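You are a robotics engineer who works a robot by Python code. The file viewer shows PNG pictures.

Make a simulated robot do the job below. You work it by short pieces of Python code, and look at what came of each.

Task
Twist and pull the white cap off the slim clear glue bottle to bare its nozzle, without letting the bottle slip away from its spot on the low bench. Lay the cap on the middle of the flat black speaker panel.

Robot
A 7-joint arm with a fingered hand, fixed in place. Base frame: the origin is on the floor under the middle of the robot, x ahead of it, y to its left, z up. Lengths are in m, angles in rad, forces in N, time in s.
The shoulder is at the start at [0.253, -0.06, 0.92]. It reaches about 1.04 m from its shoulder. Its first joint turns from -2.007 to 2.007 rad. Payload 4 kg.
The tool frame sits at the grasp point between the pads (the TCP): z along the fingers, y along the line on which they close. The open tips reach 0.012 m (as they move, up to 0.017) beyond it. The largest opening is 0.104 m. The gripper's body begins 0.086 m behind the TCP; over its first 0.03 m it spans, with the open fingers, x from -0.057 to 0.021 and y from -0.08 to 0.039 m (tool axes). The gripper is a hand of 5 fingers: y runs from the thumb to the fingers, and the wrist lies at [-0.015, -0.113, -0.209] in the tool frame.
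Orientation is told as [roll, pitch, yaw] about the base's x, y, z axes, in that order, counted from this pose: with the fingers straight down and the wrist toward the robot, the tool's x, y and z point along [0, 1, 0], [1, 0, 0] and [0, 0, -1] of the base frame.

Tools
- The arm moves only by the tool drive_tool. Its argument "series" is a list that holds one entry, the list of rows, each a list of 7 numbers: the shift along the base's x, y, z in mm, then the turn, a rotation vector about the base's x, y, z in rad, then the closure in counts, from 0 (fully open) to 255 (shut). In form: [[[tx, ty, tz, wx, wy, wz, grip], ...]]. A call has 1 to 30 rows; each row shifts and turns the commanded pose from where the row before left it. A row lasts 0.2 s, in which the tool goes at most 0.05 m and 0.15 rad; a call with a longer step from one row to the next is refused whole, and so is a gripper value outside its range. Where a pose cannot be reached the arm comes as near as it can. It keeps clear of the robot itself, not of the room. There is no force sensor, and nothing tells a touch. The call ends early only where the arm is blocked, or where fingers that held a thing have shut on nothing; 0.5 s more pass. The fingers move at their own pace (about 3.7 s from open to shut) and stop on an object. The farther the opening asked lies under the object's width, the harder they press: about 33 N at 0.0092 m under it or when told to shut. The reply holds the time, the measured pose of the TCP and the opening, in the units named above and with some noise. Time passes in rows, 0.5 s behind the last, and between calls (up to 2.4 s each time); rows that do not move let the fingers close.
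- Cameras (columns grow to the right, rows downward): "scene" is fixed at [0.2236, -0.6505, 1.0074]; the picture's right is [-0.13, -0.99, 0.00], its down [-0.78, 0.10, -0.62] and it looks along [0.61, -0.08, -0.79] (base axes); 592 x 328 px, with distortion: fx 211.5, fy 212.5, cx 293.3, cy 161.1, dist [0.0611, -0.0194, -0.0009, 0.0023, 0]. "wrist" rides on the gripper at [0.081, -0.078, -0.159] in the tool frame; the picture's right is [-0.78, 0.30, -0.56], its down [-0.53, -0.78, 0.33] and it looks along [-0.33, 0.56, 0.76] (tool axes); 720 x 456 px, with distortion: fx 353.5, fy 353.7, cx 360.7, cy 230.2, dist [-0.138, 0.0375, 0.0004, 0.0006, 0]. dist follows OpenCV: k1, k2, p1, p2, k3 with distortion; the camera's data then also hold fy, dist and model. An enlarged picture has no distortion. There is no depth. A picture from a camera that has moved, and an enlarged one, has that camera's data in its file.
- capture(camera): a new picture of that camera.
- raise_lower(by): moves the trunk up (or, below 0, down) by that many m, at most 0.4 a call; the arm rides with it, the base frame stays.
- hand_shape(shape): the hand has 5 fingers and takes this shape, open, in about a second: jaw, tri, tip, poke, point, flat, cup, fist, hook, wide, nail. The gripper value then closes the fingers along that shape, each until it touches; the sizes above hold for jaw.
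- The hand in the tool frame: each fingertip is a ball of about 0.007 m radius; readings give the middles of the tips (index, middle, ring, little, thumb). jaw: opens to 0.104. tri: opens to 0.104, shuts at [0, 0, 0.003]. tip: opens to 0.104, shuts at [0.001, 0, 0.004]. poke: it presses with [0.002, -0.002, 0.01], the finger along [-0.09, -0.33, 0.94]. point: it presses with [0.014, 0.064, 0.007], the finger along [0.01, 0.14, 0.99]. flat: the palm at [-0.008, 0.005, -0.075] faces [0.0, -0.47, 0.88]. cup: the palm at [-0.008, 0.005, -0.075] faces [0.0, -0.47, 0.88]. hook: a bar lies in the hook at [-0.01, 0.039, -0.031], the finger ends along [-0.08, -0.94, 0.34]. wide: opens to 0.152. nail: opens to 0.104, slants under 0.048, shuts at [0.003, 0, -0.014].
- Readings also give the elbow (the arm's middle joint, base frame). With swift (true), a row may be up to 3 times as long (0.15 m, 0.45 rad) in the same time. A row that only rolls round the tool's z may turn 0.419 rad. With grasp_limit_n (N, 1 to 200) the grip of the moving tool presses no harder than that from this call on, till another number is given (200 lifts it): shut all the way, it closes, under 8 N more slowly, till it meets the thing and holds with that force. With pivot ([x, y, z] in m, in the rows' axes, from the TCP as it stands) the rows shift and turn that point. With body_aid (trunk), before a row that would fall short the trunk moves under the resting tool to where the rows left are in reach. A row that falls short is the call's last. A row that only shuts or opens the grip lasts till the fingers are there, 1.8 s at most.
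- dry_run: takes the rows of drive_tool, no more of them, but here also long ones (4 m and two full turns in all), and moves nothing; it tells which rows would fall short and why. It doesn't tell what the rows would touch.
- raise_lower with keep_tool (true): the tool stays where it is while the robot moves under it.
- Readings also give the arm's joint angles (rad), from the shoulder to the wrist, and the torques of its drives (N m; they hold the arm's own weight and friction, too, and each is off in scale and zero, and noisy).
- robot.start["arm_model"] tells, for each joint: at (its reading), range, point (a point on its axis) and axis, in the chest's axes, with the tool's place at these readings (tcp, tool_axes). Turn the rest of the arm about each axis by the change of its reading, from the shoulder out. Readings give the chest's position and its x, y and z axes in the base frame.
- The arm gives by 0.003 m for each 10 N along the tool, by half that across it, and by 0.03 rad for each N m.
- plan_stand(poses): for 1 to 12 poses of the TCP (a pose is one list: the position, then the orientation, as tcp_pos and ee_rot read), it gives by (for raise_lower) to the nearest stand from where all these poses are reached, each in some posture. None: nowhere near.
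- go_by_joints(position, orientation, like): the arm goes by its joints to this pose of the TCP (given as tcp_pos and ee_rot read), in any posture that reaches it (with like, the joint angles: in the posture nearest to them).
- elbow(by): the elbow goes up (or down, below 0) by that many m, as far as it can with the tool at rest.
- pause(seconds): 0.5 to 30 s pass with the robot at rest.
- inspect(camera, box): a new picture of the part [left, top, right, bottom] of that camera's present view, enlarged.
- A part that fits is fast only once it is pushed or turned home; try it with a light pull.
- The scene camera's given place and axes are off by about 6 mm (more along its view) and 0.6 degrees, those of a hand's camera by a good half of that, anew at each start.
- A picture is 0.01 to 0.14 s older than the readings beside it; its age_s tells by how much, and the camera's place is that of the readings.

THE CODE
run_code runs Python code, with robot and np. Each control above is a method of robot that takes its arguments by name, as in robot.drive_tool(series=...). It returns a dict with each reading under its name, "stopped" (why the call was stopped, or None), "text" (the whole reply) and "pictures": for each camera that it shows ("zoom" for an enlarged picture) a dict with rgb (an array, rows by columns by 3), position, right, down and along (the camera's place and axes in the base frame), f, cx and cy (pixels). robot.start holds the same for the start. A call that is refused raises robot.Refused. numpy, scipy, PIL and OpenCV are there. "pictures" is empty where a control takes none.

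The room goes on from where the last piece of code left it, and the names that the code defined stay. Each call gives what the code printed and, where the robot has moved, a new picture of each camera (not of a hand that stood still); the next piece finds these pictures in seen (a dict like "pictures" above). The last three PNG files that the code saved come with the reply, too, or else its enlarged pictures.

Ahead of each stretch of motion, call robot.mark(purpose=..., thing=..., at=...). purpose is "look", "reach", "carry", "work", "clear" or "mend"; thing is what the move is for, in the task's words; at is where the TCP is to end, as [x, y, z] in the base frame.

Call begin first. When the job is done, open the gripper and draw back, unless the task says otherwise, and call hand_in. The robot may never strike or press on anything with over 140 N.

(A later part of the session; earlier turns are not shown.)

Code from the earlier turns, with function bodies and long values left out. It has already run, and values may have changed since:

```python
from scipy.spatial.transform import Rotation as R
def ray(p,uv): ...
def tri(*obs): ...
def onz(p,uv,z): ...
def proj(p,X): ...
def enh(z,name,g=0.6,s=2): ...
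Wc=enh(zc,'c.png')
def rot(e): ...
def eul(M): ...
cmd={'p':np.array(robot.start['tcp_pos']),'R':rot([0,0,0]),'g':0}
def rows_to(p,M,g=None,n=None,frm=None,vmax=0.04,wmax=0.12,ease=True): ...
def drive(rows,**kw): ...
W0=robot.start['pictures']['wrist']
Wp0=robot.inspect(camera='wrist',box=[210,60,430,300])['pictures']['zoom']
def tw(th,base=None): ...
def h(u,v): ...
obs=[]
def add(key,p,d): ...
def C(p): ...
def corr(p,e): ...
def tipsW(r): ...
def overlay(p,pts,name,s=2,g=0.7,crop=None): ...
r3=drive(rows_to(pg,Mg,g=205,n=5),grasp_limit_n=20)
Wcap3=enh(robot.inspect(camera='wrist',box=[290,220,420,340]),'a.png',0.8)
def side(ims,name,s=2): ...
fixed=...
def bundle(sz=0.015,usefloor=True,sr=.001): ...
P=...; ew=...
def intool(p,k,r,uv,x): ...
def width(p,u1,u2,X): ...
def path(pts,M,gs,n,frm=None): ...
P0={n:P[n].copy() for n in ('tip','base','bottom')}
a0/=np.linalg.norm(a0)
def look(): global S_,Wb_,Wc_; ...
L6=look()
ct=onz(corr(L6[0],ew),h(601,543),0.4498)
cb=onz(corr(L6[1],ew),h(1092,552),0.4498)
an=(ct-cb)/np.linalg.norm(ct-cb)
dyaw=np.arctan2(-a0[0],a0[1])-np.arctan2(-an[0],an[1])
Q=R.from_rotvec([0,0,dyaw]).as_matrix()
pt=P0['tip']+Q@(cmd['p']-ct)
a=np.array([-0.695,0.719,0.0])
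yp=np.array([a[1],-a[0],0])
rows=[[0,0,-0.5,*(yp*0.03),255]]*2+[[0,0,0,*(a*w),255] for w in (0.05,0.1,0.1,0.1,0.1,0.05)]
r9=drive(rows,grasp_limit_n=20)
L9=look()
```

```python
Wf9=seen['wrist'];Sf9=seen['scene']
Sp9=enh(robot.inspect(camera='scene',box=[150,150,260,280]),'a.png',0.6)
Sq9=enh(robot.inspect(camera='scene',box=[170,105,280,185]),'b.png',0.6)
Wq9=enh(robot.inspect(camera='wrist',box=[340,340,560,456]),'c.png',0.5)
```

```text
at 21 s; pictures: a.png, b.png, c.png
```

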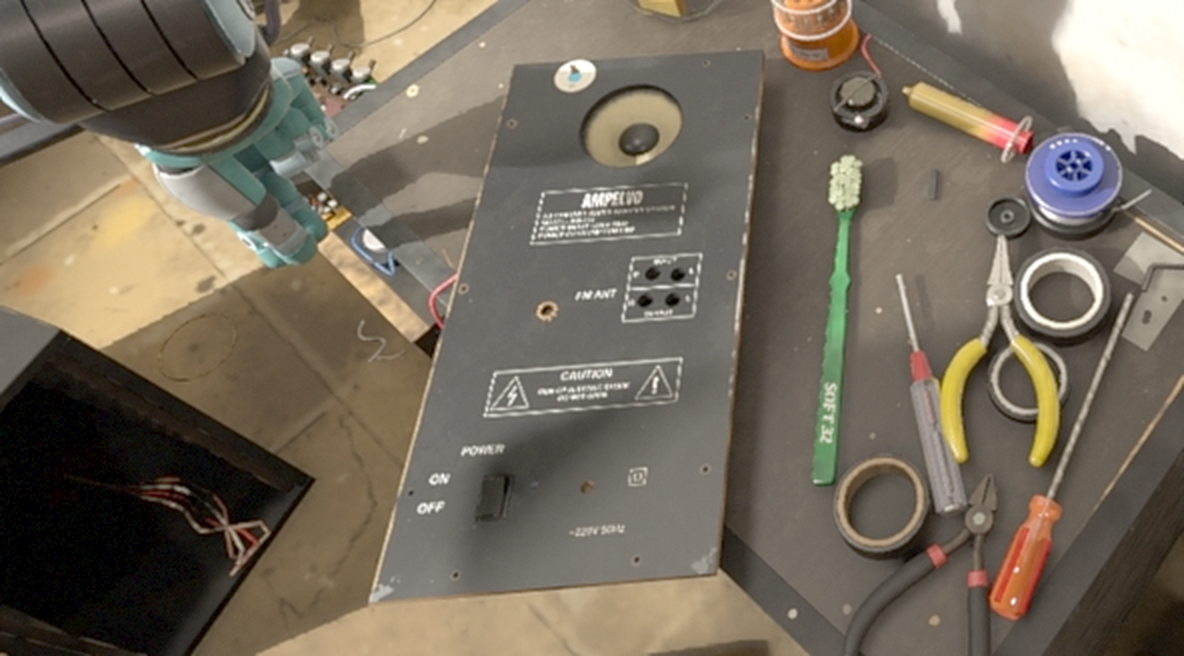

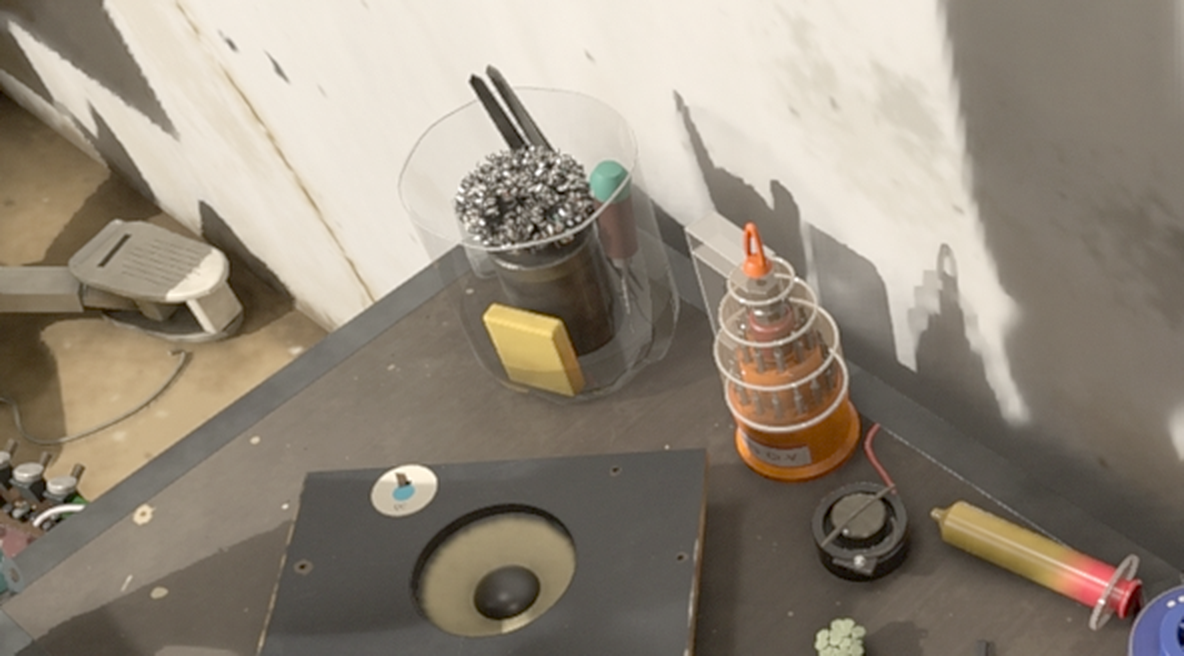

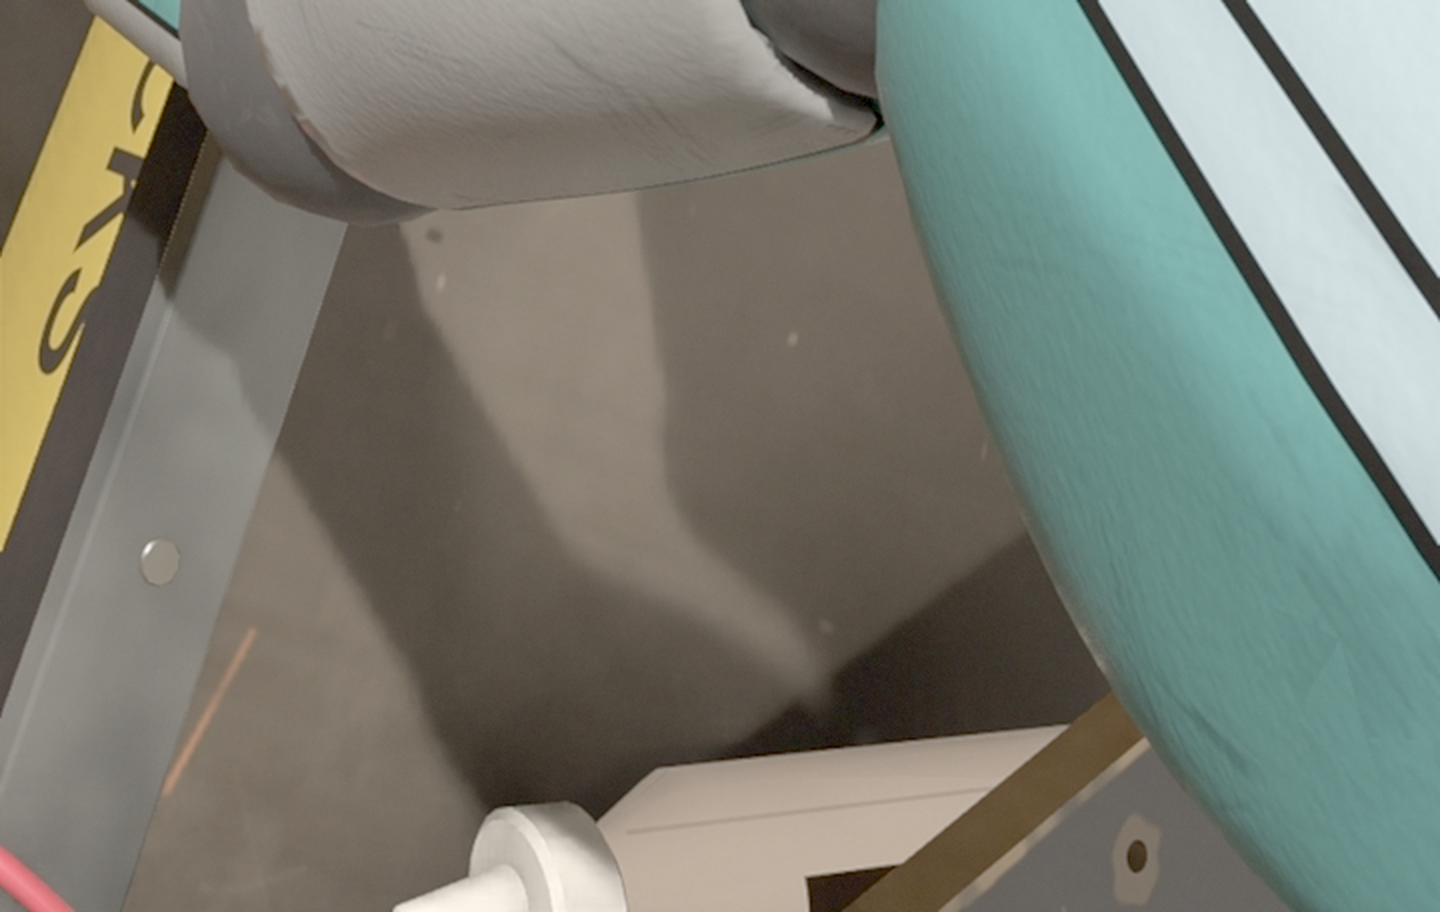

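```python
A=enh(robot.inspect(camera='scene',box=[125,180,160,210]),'a.png',0.6)
Wn9=enh(robot.inspect(camera='wrist',box=[370,420,520,456]),'b.png',0.6)
Wz=enh(Wf9,'c.png',0.5)
```

```text
at 21 s; pictures: a.png, b.png, c.png
```

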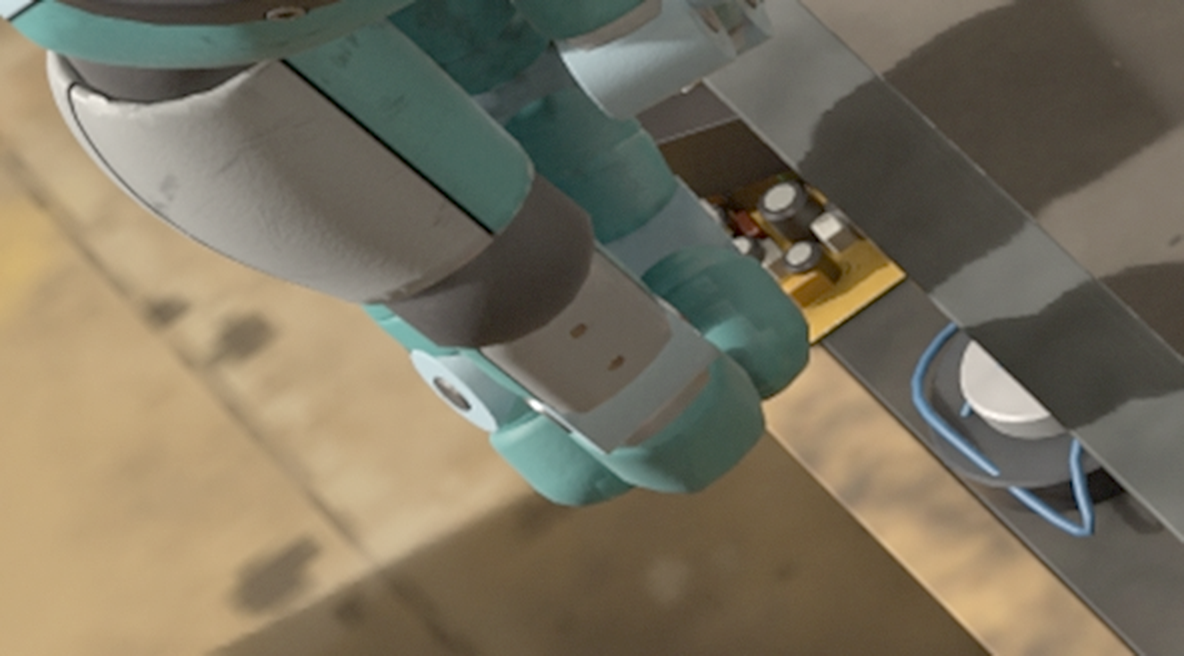

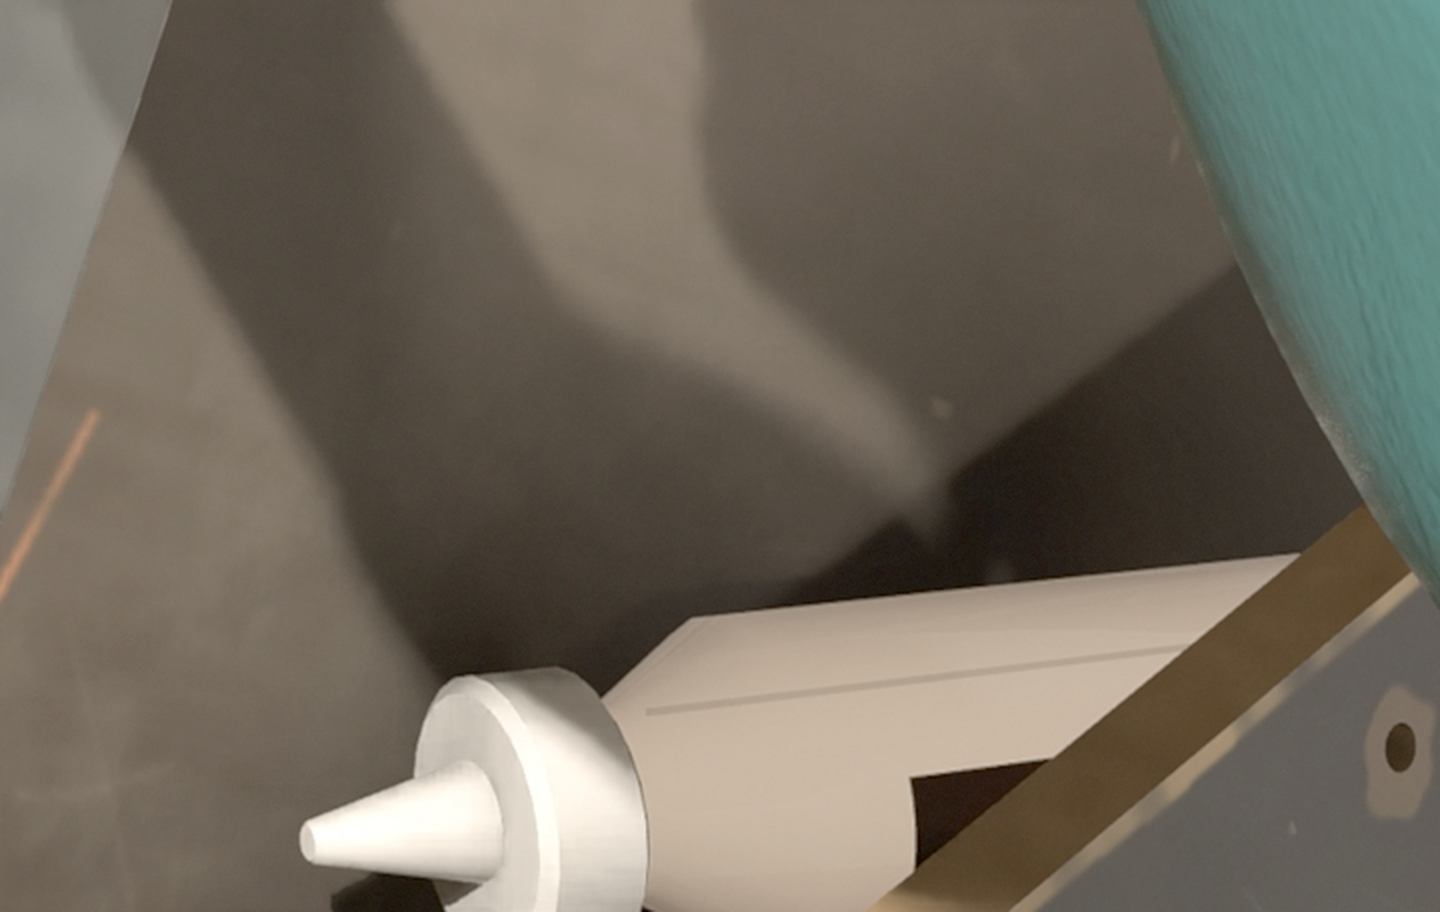

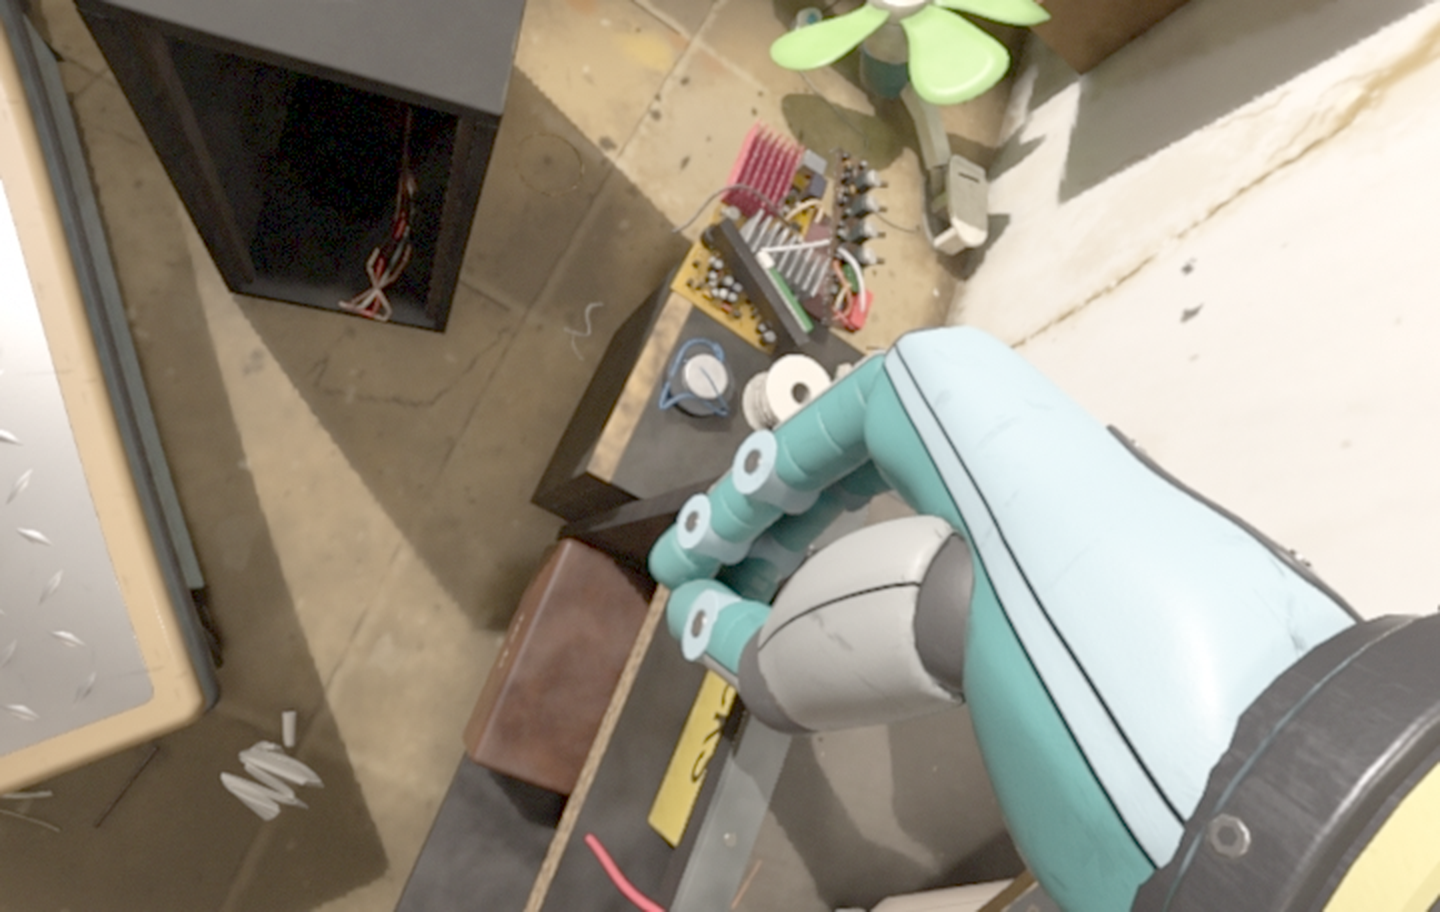

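```python
Wfl=enh(robot.inspect(camera='wrist',box=[70,320,190,420]),'a.png',0.6)
Sfl=enh(robot.inspect(camera='scene',box=[160,265,240,320]),'b.png',0.6)
enh(Sf9,'c.png',0.55);
```

```text
at 21 s; pictures: a.png, b.png, c.png
```

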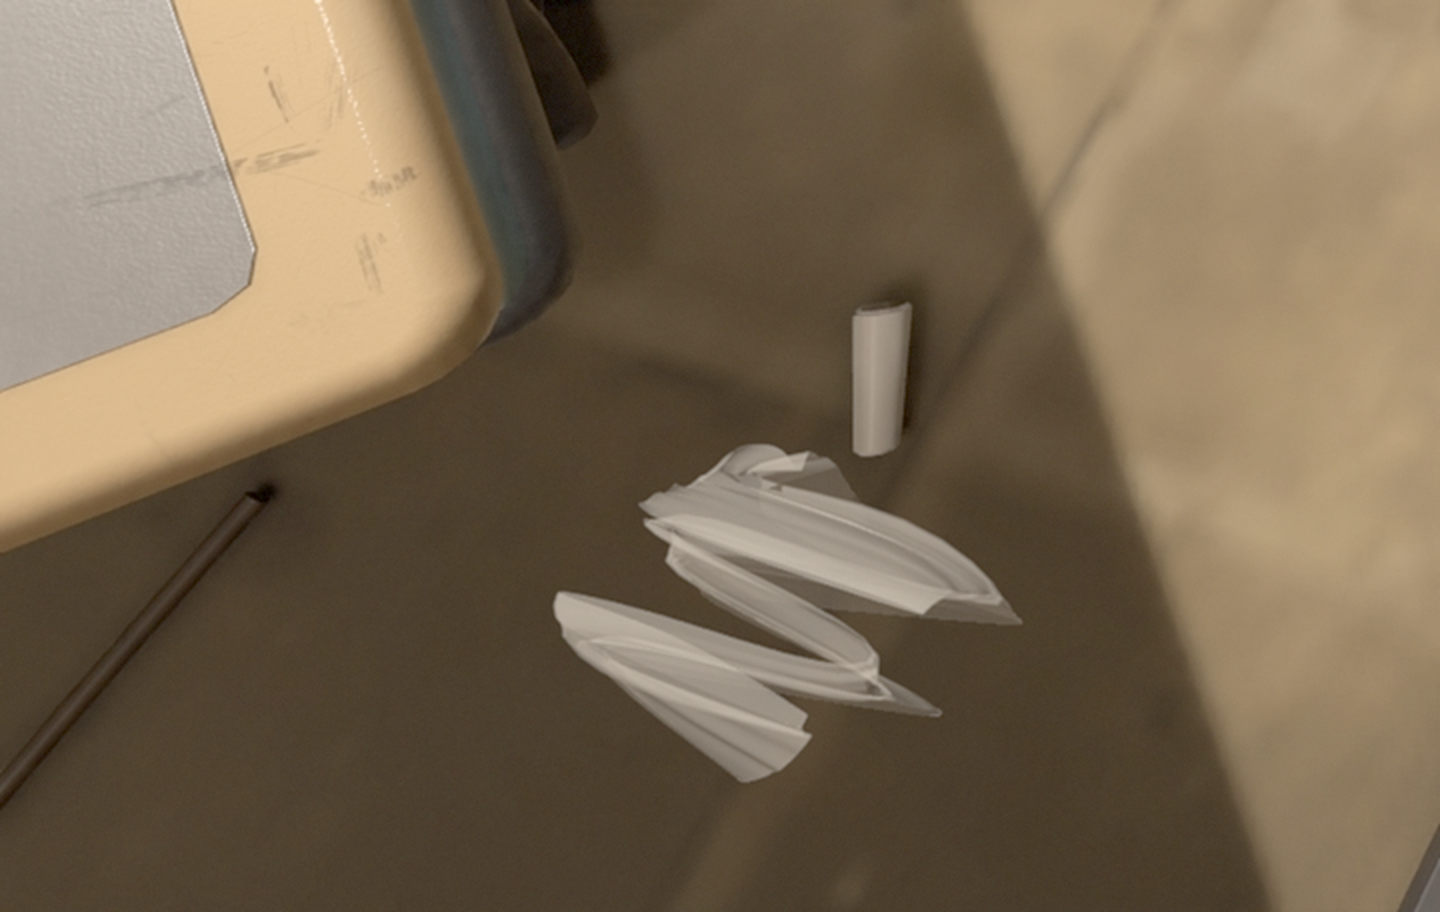

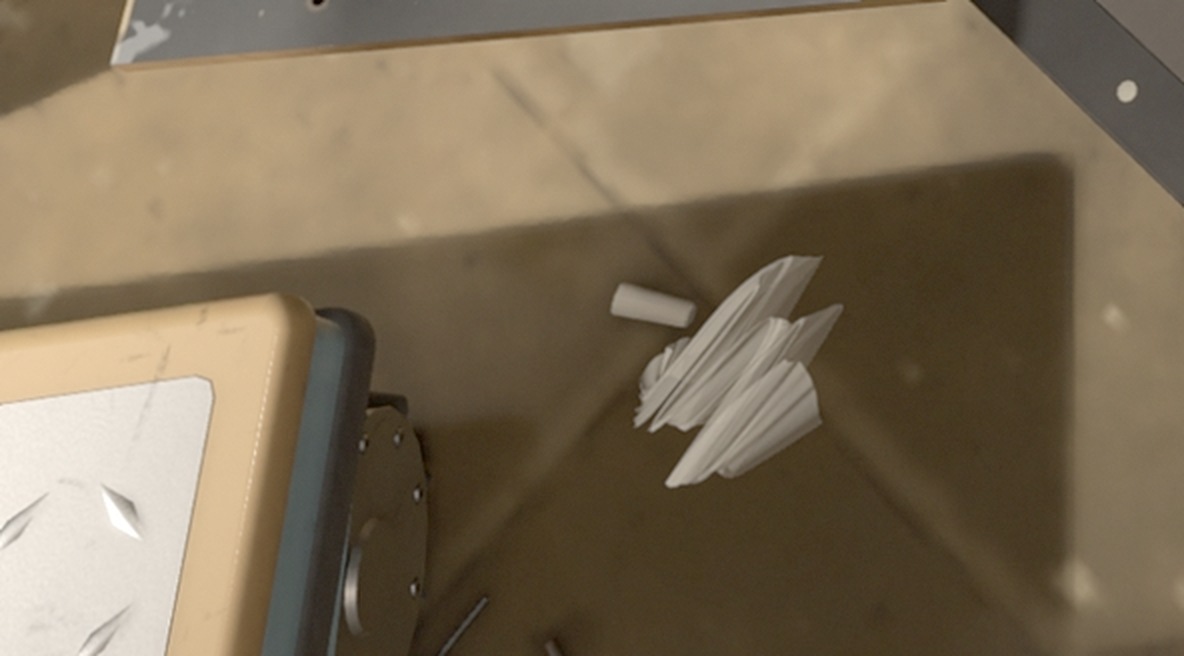

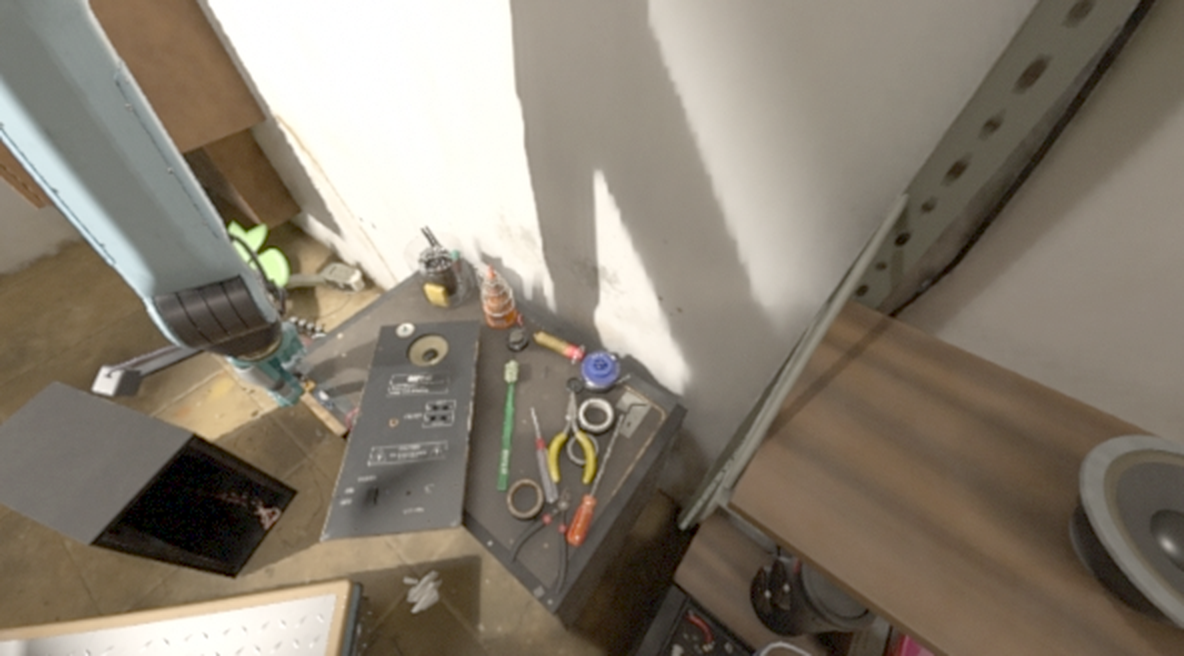

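```python
add('w9',Wfl,dict(cb=(881,310),ct=(877,447),sc1=(1021,623),sc2=(941,714),pl1=(257,248),pl2=(250,285),rod=(258,494)))
obs[:]=[o for o in obs if o[0] not in('pl1','pl2','rod')]
add('s',Sfl,dict(cb=(616,299),ct=(691,314),sc1=(823,257),sc2=(842,305)))
add('w9',Wq9,dict(rivet2=(160,563),sTL=(1137,856)))
add('w9',L9[0],dict(ws1=(260,112),ws2=(343,154),f3=(38,233)))
add('w9',Wf9,dict(f1=(444,333),f2=(231,292),bt=(502,116),f4=(602,304),wire=(694,363),V=(662,410),ybl=(671,287)))
T9=tipsW(r9)
fixed+=[('w9',L9[0],T9[0],h(600,468),7)]
ew,es,ek,P,sd=bundle()
for n in ['tip','base','bottom','junc','rivet2','ant','sTL','cb','ct','sc1','sc2','bt','f1','f2','f3','shelf','cTL','cBR']: print(n,P[n],sd[n])
c9=lambda p:corr(p,ew+ek['w9']);cs=lambda p:corr(p,es);c0=lambda p:corr(p,ew+ek['w0'])
print('cap by floor',onz(c9(Wfl),h(881,310),.0047),onz(c9(Wfl),h(877,447),.0037))
print('plate corner',tri((c9(Wfl),h(250,285)),(cs(Sfl),h(209,380))))
print('yellow corner',tri((c9(Wfl),h(480,335)),(cs(Sfl),h(300,298)),(c0(W0),h(271,492))))
zb=P['base'][2]
print('nozzle tip',onz(c9(Wn9),h(308,841),zb),'collar face',onz(c9(Wn9),h(478,820),zb))
print('body edge',onz(c9(Wn9),h(693,618),zb+.005),onz(c9(Wn9),h(1298,553),zb+.005))
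zp=P['ant'][2]
pc=[onz(cs(Sp9),h(*uv),zp) for uv in [(515,65),(762,50),(718,572),(370,600)]];print('panel',np.array(pc),np.mean(pc,0))
print('panel edge top',onz(c9(Wn9),h(1410,572),zp),onz(c9(Wn9),h(1010,908),zp))
for z in (zp-.004,zp-.006,zp-.009): print('lower edge',z,onz(c9(Wn9),h(1365,508),z),onz(c9(Wn9),h(868,908),z))
print('brown box',tri((c9(Wf9),h(470,752)),(c0(Wp0),h(348,640))),tri((c9(Wf9),h(565,543)),(c0(Wp0),h(268,388))))
print('red wire end',tri((c9(Wf9),h(589,837)),(c0(Wp0),h(468,331))))
overlay(cs(A),[(t,.007) for t in T9],'a.png')
print(Wf9['position'])
```

```text
cost 56.2851024410515 ew [ 0.0017 -0.0013  0.0045  0.0036 -0.001   0.0015] [0.0007 0.0007 0.0012 0.0022 0.0017 0.0021] es [-0.0001  0.006  -0.0023 -0.0035  0.0049 -0.0042] {'w0': array([ 0.0003, -0.0003, -0.0005,  0.0007, -0.0007, -0.0004]), 'w1': array([ 0.0003,  0.0004, -0.0001, -0.0004, -0.0017,  0.0001]), 'w2': array([-0.0009,  0.0002,  0.0002, -0.0002, -0.0001,  0.0003]), 'w3': array([ 0.    , -0.0004,  0.0003,  0.0001,  0.0011, -0.0004]), 'w9': array([-0.    ,  0.0001,  0.0002,  0.    ,  0.0011,  0.0005])}
tip [ 0.5618 -0.2656  0.4491] [0.0011 0.0005 0.0012]
base [ 0.5797 -0.2831  0.4492] [0.0012 0.0005 0.0012]
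bottom [ 0.6416 -0.345   0.4485] [0.0013 0.0006 0.0011]
junc [ 0.6398 -0.2644  0.4394] [0.0013 0.0006 0.0012]
rivet2 [ 0.5522 -0.3401  0.4406] [0.0011 0.0005 0.0011]
ant [ 0.4935 -0.4304  0.475 ] [0.0014 0.0007 0.0013]
sTL [ 0.6176 -0.3931  0.4749] [0.0012 0.0006 0.0011]
cb [ 0.3928 -0.3105  0.0045] [0.0015 0.0011 0.0034]
ct [ 0.3852 -0.3344  0.0017] [0.0016 0.0012 0.0034]
sc1 [ 0.3969 -0.3761 -0.0001] [0.0016 0.0013 0.0033]
sc2 [ 0.3814 -0.3844  0.0032] [0.0016 0.0013 0.0033]
bt [ 0.5984 -0.0535  0.3253] [0.0018 0.0021 0.003 ]
f1 [ 0.5994 -0.0529 -0.0002] [0.0014 0.0015 0.0019]
f2 [0.444  0.0212 0.0005] [0.0013 0.0017 0.002 ]
f3 [ 0.6241 -0.2168  0.0012] [0.0015 0.0011 0.0024]
shelf [ 0.6354 -0.2588  0.3133] [0.0017 0.0007 0.0021]
cTL [ 0.6611 -0.3881  0.4752] [0.0022 0.0008 0.0019]
cBR [ 0.3557 -0.5237  0.4704] [0.0014 0.001  0.0018]
cap by floor [ 0.393  -0.3106  0.0047] [ 0.3855 -0.3341  0.0037]
plate corner (array([ 0.3587, -0.2586,  0.1687]), [0.0001, 0.0001])
yellow corner (array([ 0.3758, -0.2756,  0.1589]), [0.0004, 0.0016, 0.0017])
nozzle tip [ 0.5592 -0.3739  0.4492] collar face [ 0.5699 -0.3797  0.4492]
body edge [ 0.5858 -0.3744  0.4542] [ 0.632  -0.3985  0.4542]
panel [[ 0.6617 -0.3878  0.475 ]
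 [ 0.6546 -0.5372  0.475 ]
 [ 0.3539 -0.525   0.475 ]
 [ 0.3621 -0.3729  0.475 ]] [ 0.5081 -0.4557  0.475 ]
panel edge top [ 0.6226 -0.385   0.475 ] [ 0.5875 -0.3832  0.475 ]
lower edge 0.4710189622533615 [ 0.6244 -0.3836  0.471 ] [ 0.5811 -0.3811  0.471 ]
lower edge 0.4690189622533615 [ 0.6261 -0.3855  0.469 ] [ 0.5823 -0.3829  0.469 ]
lower edge 0.4660189622533615 [ 0.6287 -0.3883  0.466 ] [ 0.584  -0.3857  0.466 ]
brown box (array([ 0.5063, -0.372 ,  0.1069]), [0.0026, 0.0026]) (array([ 0.6176, -0.2588,  0.1059]), [0.0015, 0.0015])
red wire end (array([ 0.5247, -0.3452,  0.3806]), [0.0003, 0.0003])
[ 0.4897 -0.2409  0.6267]
at 21 s; pictures: a.png
```

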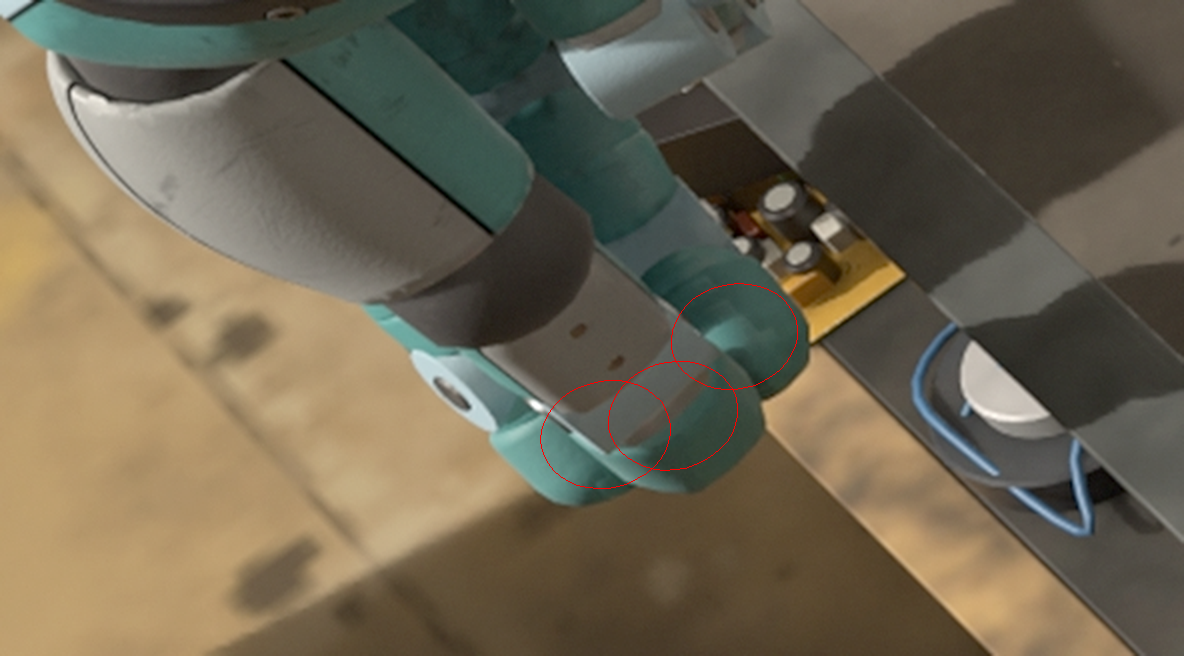

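```python
def intool2(q,r,uv,x):
    o,d=ray(q,h(*uv));M=rot(r['ee_rot']);o=M.T@(o-r['tcp_pos']);d=M.T@d;return (o+d*(x-o[0])/d[0])*1000
print('open index DIP,PIP',intool2(c0(Wp0),robot.start,(932,548),.014),intool2(c0(Wp0),robot.start,(1005,517),.016))
print('ring disc',intool2(corr(Wcap3,ew),r3,(1362,315),-.017))
print('little',intool2(cs(L9[2]),r9,(450,207),-.052),intool2(cs(L9[2]),r9,(403,232),-.048),'ring',intool2(cs(L9[2]),r9,(325,315),-.026))
for x in (.008,.010): print('thumb IP',intool2(c0(W0),robot.start,(643,784),x))
print('thumb pin 2 views',rot(r9['ee_rot']).T@(tri((c9(L9[0]),h(677,691)),(cs(A),h(545,412)))[0]-r9['tcp_pos']))
print('index pin 2 views',rot(r9['ee_rot']).T@(tri((c9(L9[0]),h(654,305)),(cs(A),h(452,392)))[0]-r9['tcp_pos']))
# wire: match curves between two views
w5=corr(L6[1],ew);curve5=np.array([(75,875),(150,846),(300,818),(420,790),(480,788),(540,812),(620,865),(700,910)],float)
curve0=np.array([(690,802),(720,750),(780,686),(810,666),(850,664),(900,669),(950,671),(972,676)],float)
def dens(c,n=60): t=np.linspace(0,len(c)-1,n);return np.c_[np.interp(t,range(len(c)),c[:,0]),np.interp(t,range(len(c)),c[:,1])]
for uv in curve5:
    b=min((tri((w5,h(*uv)),(c0(Wc),h(*v))) for v in dens(curve0)),key=lambda s:s[1][0]);print(uv,b)
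print('dark corner under nozzle',onz(c9(Wn9),h(331,891),.4395))
print('shadow edge',onz(c9(Wn9),h(1230,270),.4395),onz(c9(Wn9),h(800,580),.4395))
enh(robot.inspect(camera='scene',box=[35,130,160,215]),'a.png',0.6);
```

```text
open index DIP,PIP [ 14.      52.7074 -10.9523] [ 16.      44.0018 -35.1114]
ring disc [-17.      19.4035 -41.3597]
little [-52.     135.9547  28.7671] [ -48.     1122.5288  594.1686] ring [ -26.     -115.523  -111.1157]
thumb IP [  8.     -53.8342 -14.172 ]
thumb IP [ 10.     -54.4762 -18.141 ]
thumb pin 2 views [ 0.01   -0.0163 -0.017 ]
index pin 2 views [ 0.0178  0.0099 -0.0101]
[ 75. 875.] (array([ 0.5271, -0.3451,  0.3777]), [0.0001, 0.0001])
[150. 846.] (array([ 0.5263, -0.3449,  0.3945]), [0.0002, 0.0002])
[300. 818.] (array([ 0.527 , -0.3473,  0.4174]), [0.0003, 0.0003])
[420. 790.] (array([ 0.5317, -0.3498,  0.4294]), [0.0, 0.0])
[480. 788.] (array([ 0.5346, -0.3521,  0.4336]), [0.0001, 0.0001])
[540. 812.] (array([ 0.5362, -0.3561,  0.4371]), [0.0002, 0.0002])
[620. 865.] (array([ 0.5383, -0.3628,  0.4414]), [0.0001, 0.0001])
[700. 910.] (array([ 0.5414, -0.3693,  0.4443]), [0.0, 0.0])
dark corner under nozzle [ 0.5632 -0.3849  0.4395]
shadow edge [ 0.6467 -0.3916  0.4395] [ 0.6027 -0.3888  0.4395]
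at 21 s; pictures: a.png
```

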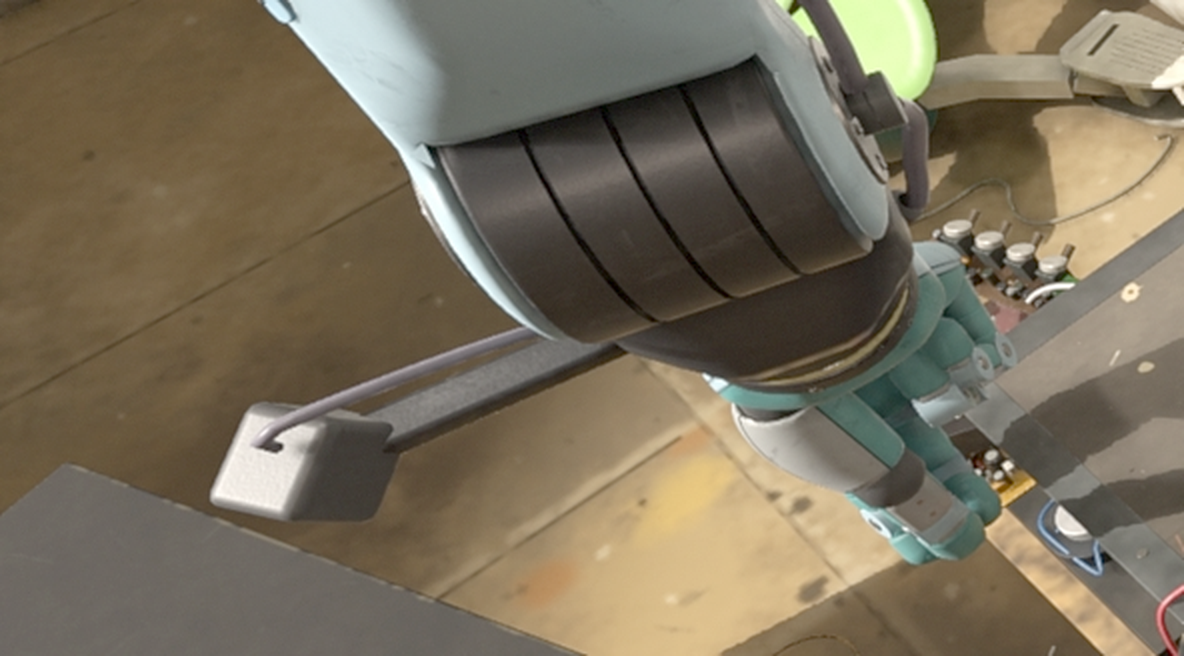

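```python
P0={n:P[n].copy() for n in ('tip','base','bottom')}
a0=P0['tip']-P0['bottom'];a0[2]=0;a0/=np.linalg.norm(a0);y0=np.array([a0[1],-a0[0],0])
ZB=0.4397;ZP=0.475
edge=P['fj']@a0;sidee=P['corner']@y0;print(a0,edge,sidee)
def boxd(X,c,axes,half):
    q=np.abs((X-c)@axes)-half;return np.linalg.norm(np.maximum(q,0),axis=-1)+np.minimum(q.max(-1),0)
pcen=np.mean(pc,0);pa=(pc[0]+pc[1]-pc[2]-pc[3]);pa/=np.linalg.norm(pa)
Z=np.array([0,0,1.])
boxes={'bench':(a0*(edge-.16)+y0*(sidee-.29)+Z*ZB/2,np.stack([a0,y0,Z],1),np.array([.16,.29,ZB/2])),
 'panel':(pcen-Z*.003,np.stack([pa,np.cross(Z,pa),Z],1),np.array([.151,.076,.003])),
 'base':(np.array([0,0,.085]),np.eye(3),np.array([.385,.29,.085])),
 'spk':(np.array([.565,.075,.163]),R.from_rotvec([0,0,-.445]).as_matrix(),np.array([.088,.105,.163]))}
def handpts(g):
    f=1-g/255
    L=lambda s,o:np.array(s)*(1-f)+np.array(o)*f
    ch=[([L([0,-.008,.003],[0,-.059,.0024]),L([0,-.019,-.017],[0,-.0545,-.018]),L([0,-.028,-.045],[0,-.042,-.045])],.009),
        ([L([0,-.028,-.05],[0,-.042,-.05]),[0,-.04,-.10]],.016)]
    for x in (.009,-.009): ch.append(([L([x,.007,.004],[x,.058,.003]),L([x,.014,-.010],[x,.051,-.013]),L([x,.026,-.031],[x,.044,-.035]),[x,.015,-.075]],.008))
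    for x,z in ((-.027,-.028),(-.047,-.036)): ch.append(([[x,.01,-.08],[x,.028,z-.012],[x,.01,z],[x+.005,-.008,z-.02]],.010))
    ch.append(([[-.015,-.01,-.10],[-.015,-.06,-.15]],.04));ch.append(([[-.015,-.07,-.16],[-.015,-.113,-.209]],.055))
    ch.append(([[.083,-.085,-.168],[.085,-.088,-.172]],.022))
    pts=[]
    for c,r in ch:
        c=np.array(c,float)
        for i in range(len(c)-1):
            for t in np.linspace(0,1,5): pts.append([*(c[i]*(1-t)+c[i+1]*t),r])
    return np.array(pts)
def clear(p,M,g):
    H=handpts(g);X=p+H[:,:3]@M.T
    return {k:round(float((boxd(X,*b)-H[:,3]).min()*1000),1) for k,b in boxes.items()}
def check(rows,dry=True):
    p,M=cmd['p'].copy(),cmd['R'].copy()
    for q in rows:
        p=p+np.array(q[:3])/1000;M=R.from_rotvec(q[3:6]).as_matrix()@M;print(p,q[6],clear(p,M,q[6]))
    if dry: print(robot.dry_run(series=[[[float(v) for v in r] for r in rows]])['text'])
nt=onz(c9(Wn9),h(308,841),.449);cf=onz(c9(Wn9),h(478,820),.449)
u=np.array([-0.887,0.462,0]);nn=np.array([0.462,0.887,0])
Mt=rot([0,0.5,np.radians(108)]);th=np.array([0.0005,-0.059,0.0024])
def tp(s,t,z): X=cf+u*s+nn*t;X[2]=z;return X-Mt@th
pA=tp(.026,-.011,.455)
rows=path([cmd['p']+[-.012,0.0,.03],pA+[-.006,.035,.045],pA],Mt,[190,10,0],20)
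check(rows)
print(clear(tp(.011,-.012,.450),Mt,0),clear(tp(.009,.04,.450),Mt,0),clear(tp(.009,.085,.450),Mt,0))
```

```text
[-0.7088  0.7054  0.    ] -0.6252970359033655 0.28076051106828026
[ 0.5675 -0.2729  0.4551] 247 {'bench': 15.3, 'panel': 79.0, 'base': 325.2, 'spk': 232.2}
[ 0.5663 -0.2729  0.4613] 238 {'bench': 19.0, 'panel': 82.6, 'base': 329.8, 'spk': 234.3}
[ 0.5645 -0.2729  0.468 ] 227 {'bench': 24.1, 'panel': 86.8, 'base': 334.3, 'spk': 236.5}
[ 0.5621 -0.2729  0.4741] 215 {'bench': 29.7, 'panel': 86.6, 'base': 337.9, 'spk': 238.3}
[ 0.559  -0.2729  0.4786] 201 {'bench': 34.6, 'panel': 84.3, 'base': 339.6, 'spk': 238.9}
[ 0.5553 -0.273   0.4799] 184 {'bench': 37.9, 'panel': 81.0, 'base': 338.1, 'spk': 237.4}
[ 0.5489 -0.2745  0.4795] 151 {'bench': 41.6, 'panel': 73.2, 'base': 333.4, 'spk': 233.5}
[ 0.5399 -0.2778  0.4787] 116 {'bench': 47.0, 'panel': 63.1, 'base': 326.4, 'spk': 231.0}
[ 0.5305 -0.2823  0.4773] 81 {'bench': 50.9, 'panel': 51.9, 'base': 318.2, 'spk': 229.7}
[ 0.523  -0.2874  0.4757] 46 {'bench': 50.3, 'panel': 40.6, 'base': 310.2, 'spk': 228.0}
[ 0.52   -0.2921  0.4738] 10 {'bench': 48.5, 'panel': 30.4, 'base': 303.3, 'spk': 224.0}
[ 0.52   -0.2964  0.4711] 9 {'bench': 44.8, 'panel': 25.4, 'base': 298.5, 'spk': 225.6}
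[ 0.5201 -0.3008  0.467 ] 7 {'bench': 40.4, 'panel': 19.9, 'base': 292.4, 'spk': 226.8}
[ 0.5204 -0.3053  0.4619] 6 {'bench': 35.5, 'panel': 14.3, 'base': 285.7, 'spk': 228.2}
[ 0.5209 -0.3096  0.4562] 5 {'bench': 30.4, 'panel': 9.1, 'base': 278.6, 'spk': 229.5}
[ 0.5217 -0.3138  0.4501] 3 {'bench': 25.2, 'panel': 4.8, 'base': 271.4, 'spk': 230.7}
[ 0.5226 -0.3178  0.444 ] 2 {'bench': 19.9, 'panel': 1.7, 'base': 264.6, 'spk': 232.2}
[ 0.5237 -0.3214  0.4382] 1 {'bench': 14.8, 'panel': 0.6, 'base': 258.4, 'spk': 233.7}
[ 0.5249 -0.3245  0.4331] 1 {'bench': 10.1, 'panel': 1.8, 'base': 253.1, 'spk': 235.4}
[ 0.526  -0.3271  0.4288] 0 {'bench': 6.3, 'panel': 2.9, 'base': 248.7, 'spk': 236.7}
every row is in reach
fingertips at the last pose, as now bent (base frame): [[0.516, -0.328, 0.423], [0.534, -0.321, 0.422], [0.541, -0.294, 0.488], [0.552, -0.289, 0.493], [0.526, -0.332, 0.43]]
{'bench': 1.3, 'panel': 0.5, 'base': 250.5, 'spk': 238.5} {'bench': 1.3, 'panel': 37.9, 'base': 264.3, 'spk': 190.6} {'bench': 1.3, 'panel': 76.8, 'base': 276.7, 'spk': 150.8}
at 21 s; pictures: scene, wrist
```

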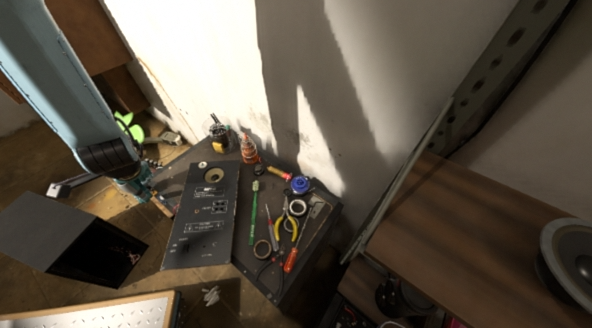

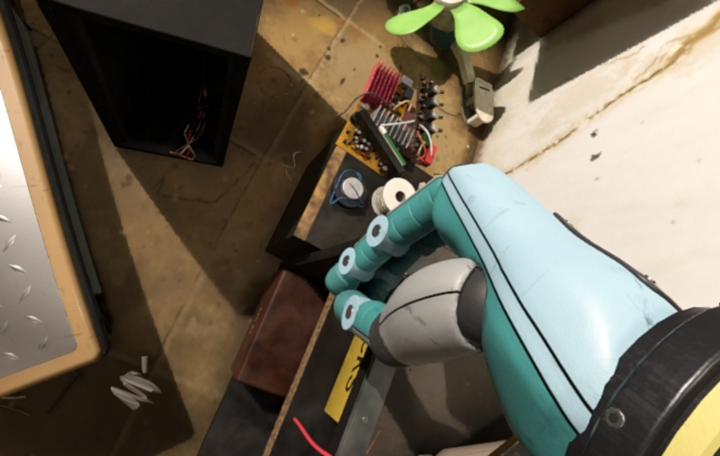

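```python
Mt=rot([0,0.58,np.radians(108)])
pA=tp(.030,0.001,.458)
rows=path([cmd['p']+[-.012,0.0,.022],pA+[-.004,.03,.035],pA],Mt,[190,10,0],20)
print(clear(pA,Mt,0),clear(tp(.011,-.012,.450),Mt,0))
robot.mark(purpose='mend',thing='glue bottle under the panel',at=pA.tolist())
r10=drive(rows,grasp_limit_n=5)
Wt10=enh(robot.inspect(camera='wrist',box=[250,340,440,456]),'a.png',0.6)
St10=enh(robot.inspect(camera='scene',box=[145,180,200,220]),'b.png',0.6)
print(tipsW(r10))
```

```text
{'bench': 9.3, 'panel': 10.7, 'base': 245.9, 'spk': 227.0} {'bench': -0.2, 'panel': 1.7, 'base': 244.4, 'spk': 239.6}
clock: 25.7
tcp_pos: [0.5274, -0.3166, 0.4283]
ee_rot: [0.002, 0.579, 1.889]
grip_width: 0.0967
shape: tri
fingertips: [[0.0095, 0.0579, 0.0026], [-0.0081, 0.0589, 0.0043], [-0.0248, -0.0081, -0.0564], [-0.0368, -0.0082, -0.0616], [-0.0003, -0.0594, 0.0023]]
joint angles: [0.304, 1.255, -0.379, 2.171, -1.119, -0.456, -1.258]
joint torques: [-1.27, -24.82, -3.93, -1.05, 0.08, -0.24, 0.22]
elbow: [0.6427, -0.1976, 1.0172]
joints allow a turn about the tool's z of: [2.793, -2.269]
trunk travel left (down, up): [-0.455, 0.455]
chest position: [0.253, 0.0001, 0.9186]
chest axes: [[1.0, 0.0, -0.0011], [0.0, 1.0, 0.0006], [0.0011, -0.0006, 1.0]]
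cmd [ 0.5287 -0.3168  0.4277] [0.    0.58  1.885] 0.0 stopped None
[[ 0.5037 -0.2749  0.3945]
 [ 0.5204 -0.2695  0.3925]
 [ 0.5435 -0.286   0.4799]
 [ 0.5541 -0.2796  0.4843]
 [ 0.5436 -0.3649  0.4589]]
at 27 s; pictures: scene, wrist, a.png, b.png
```

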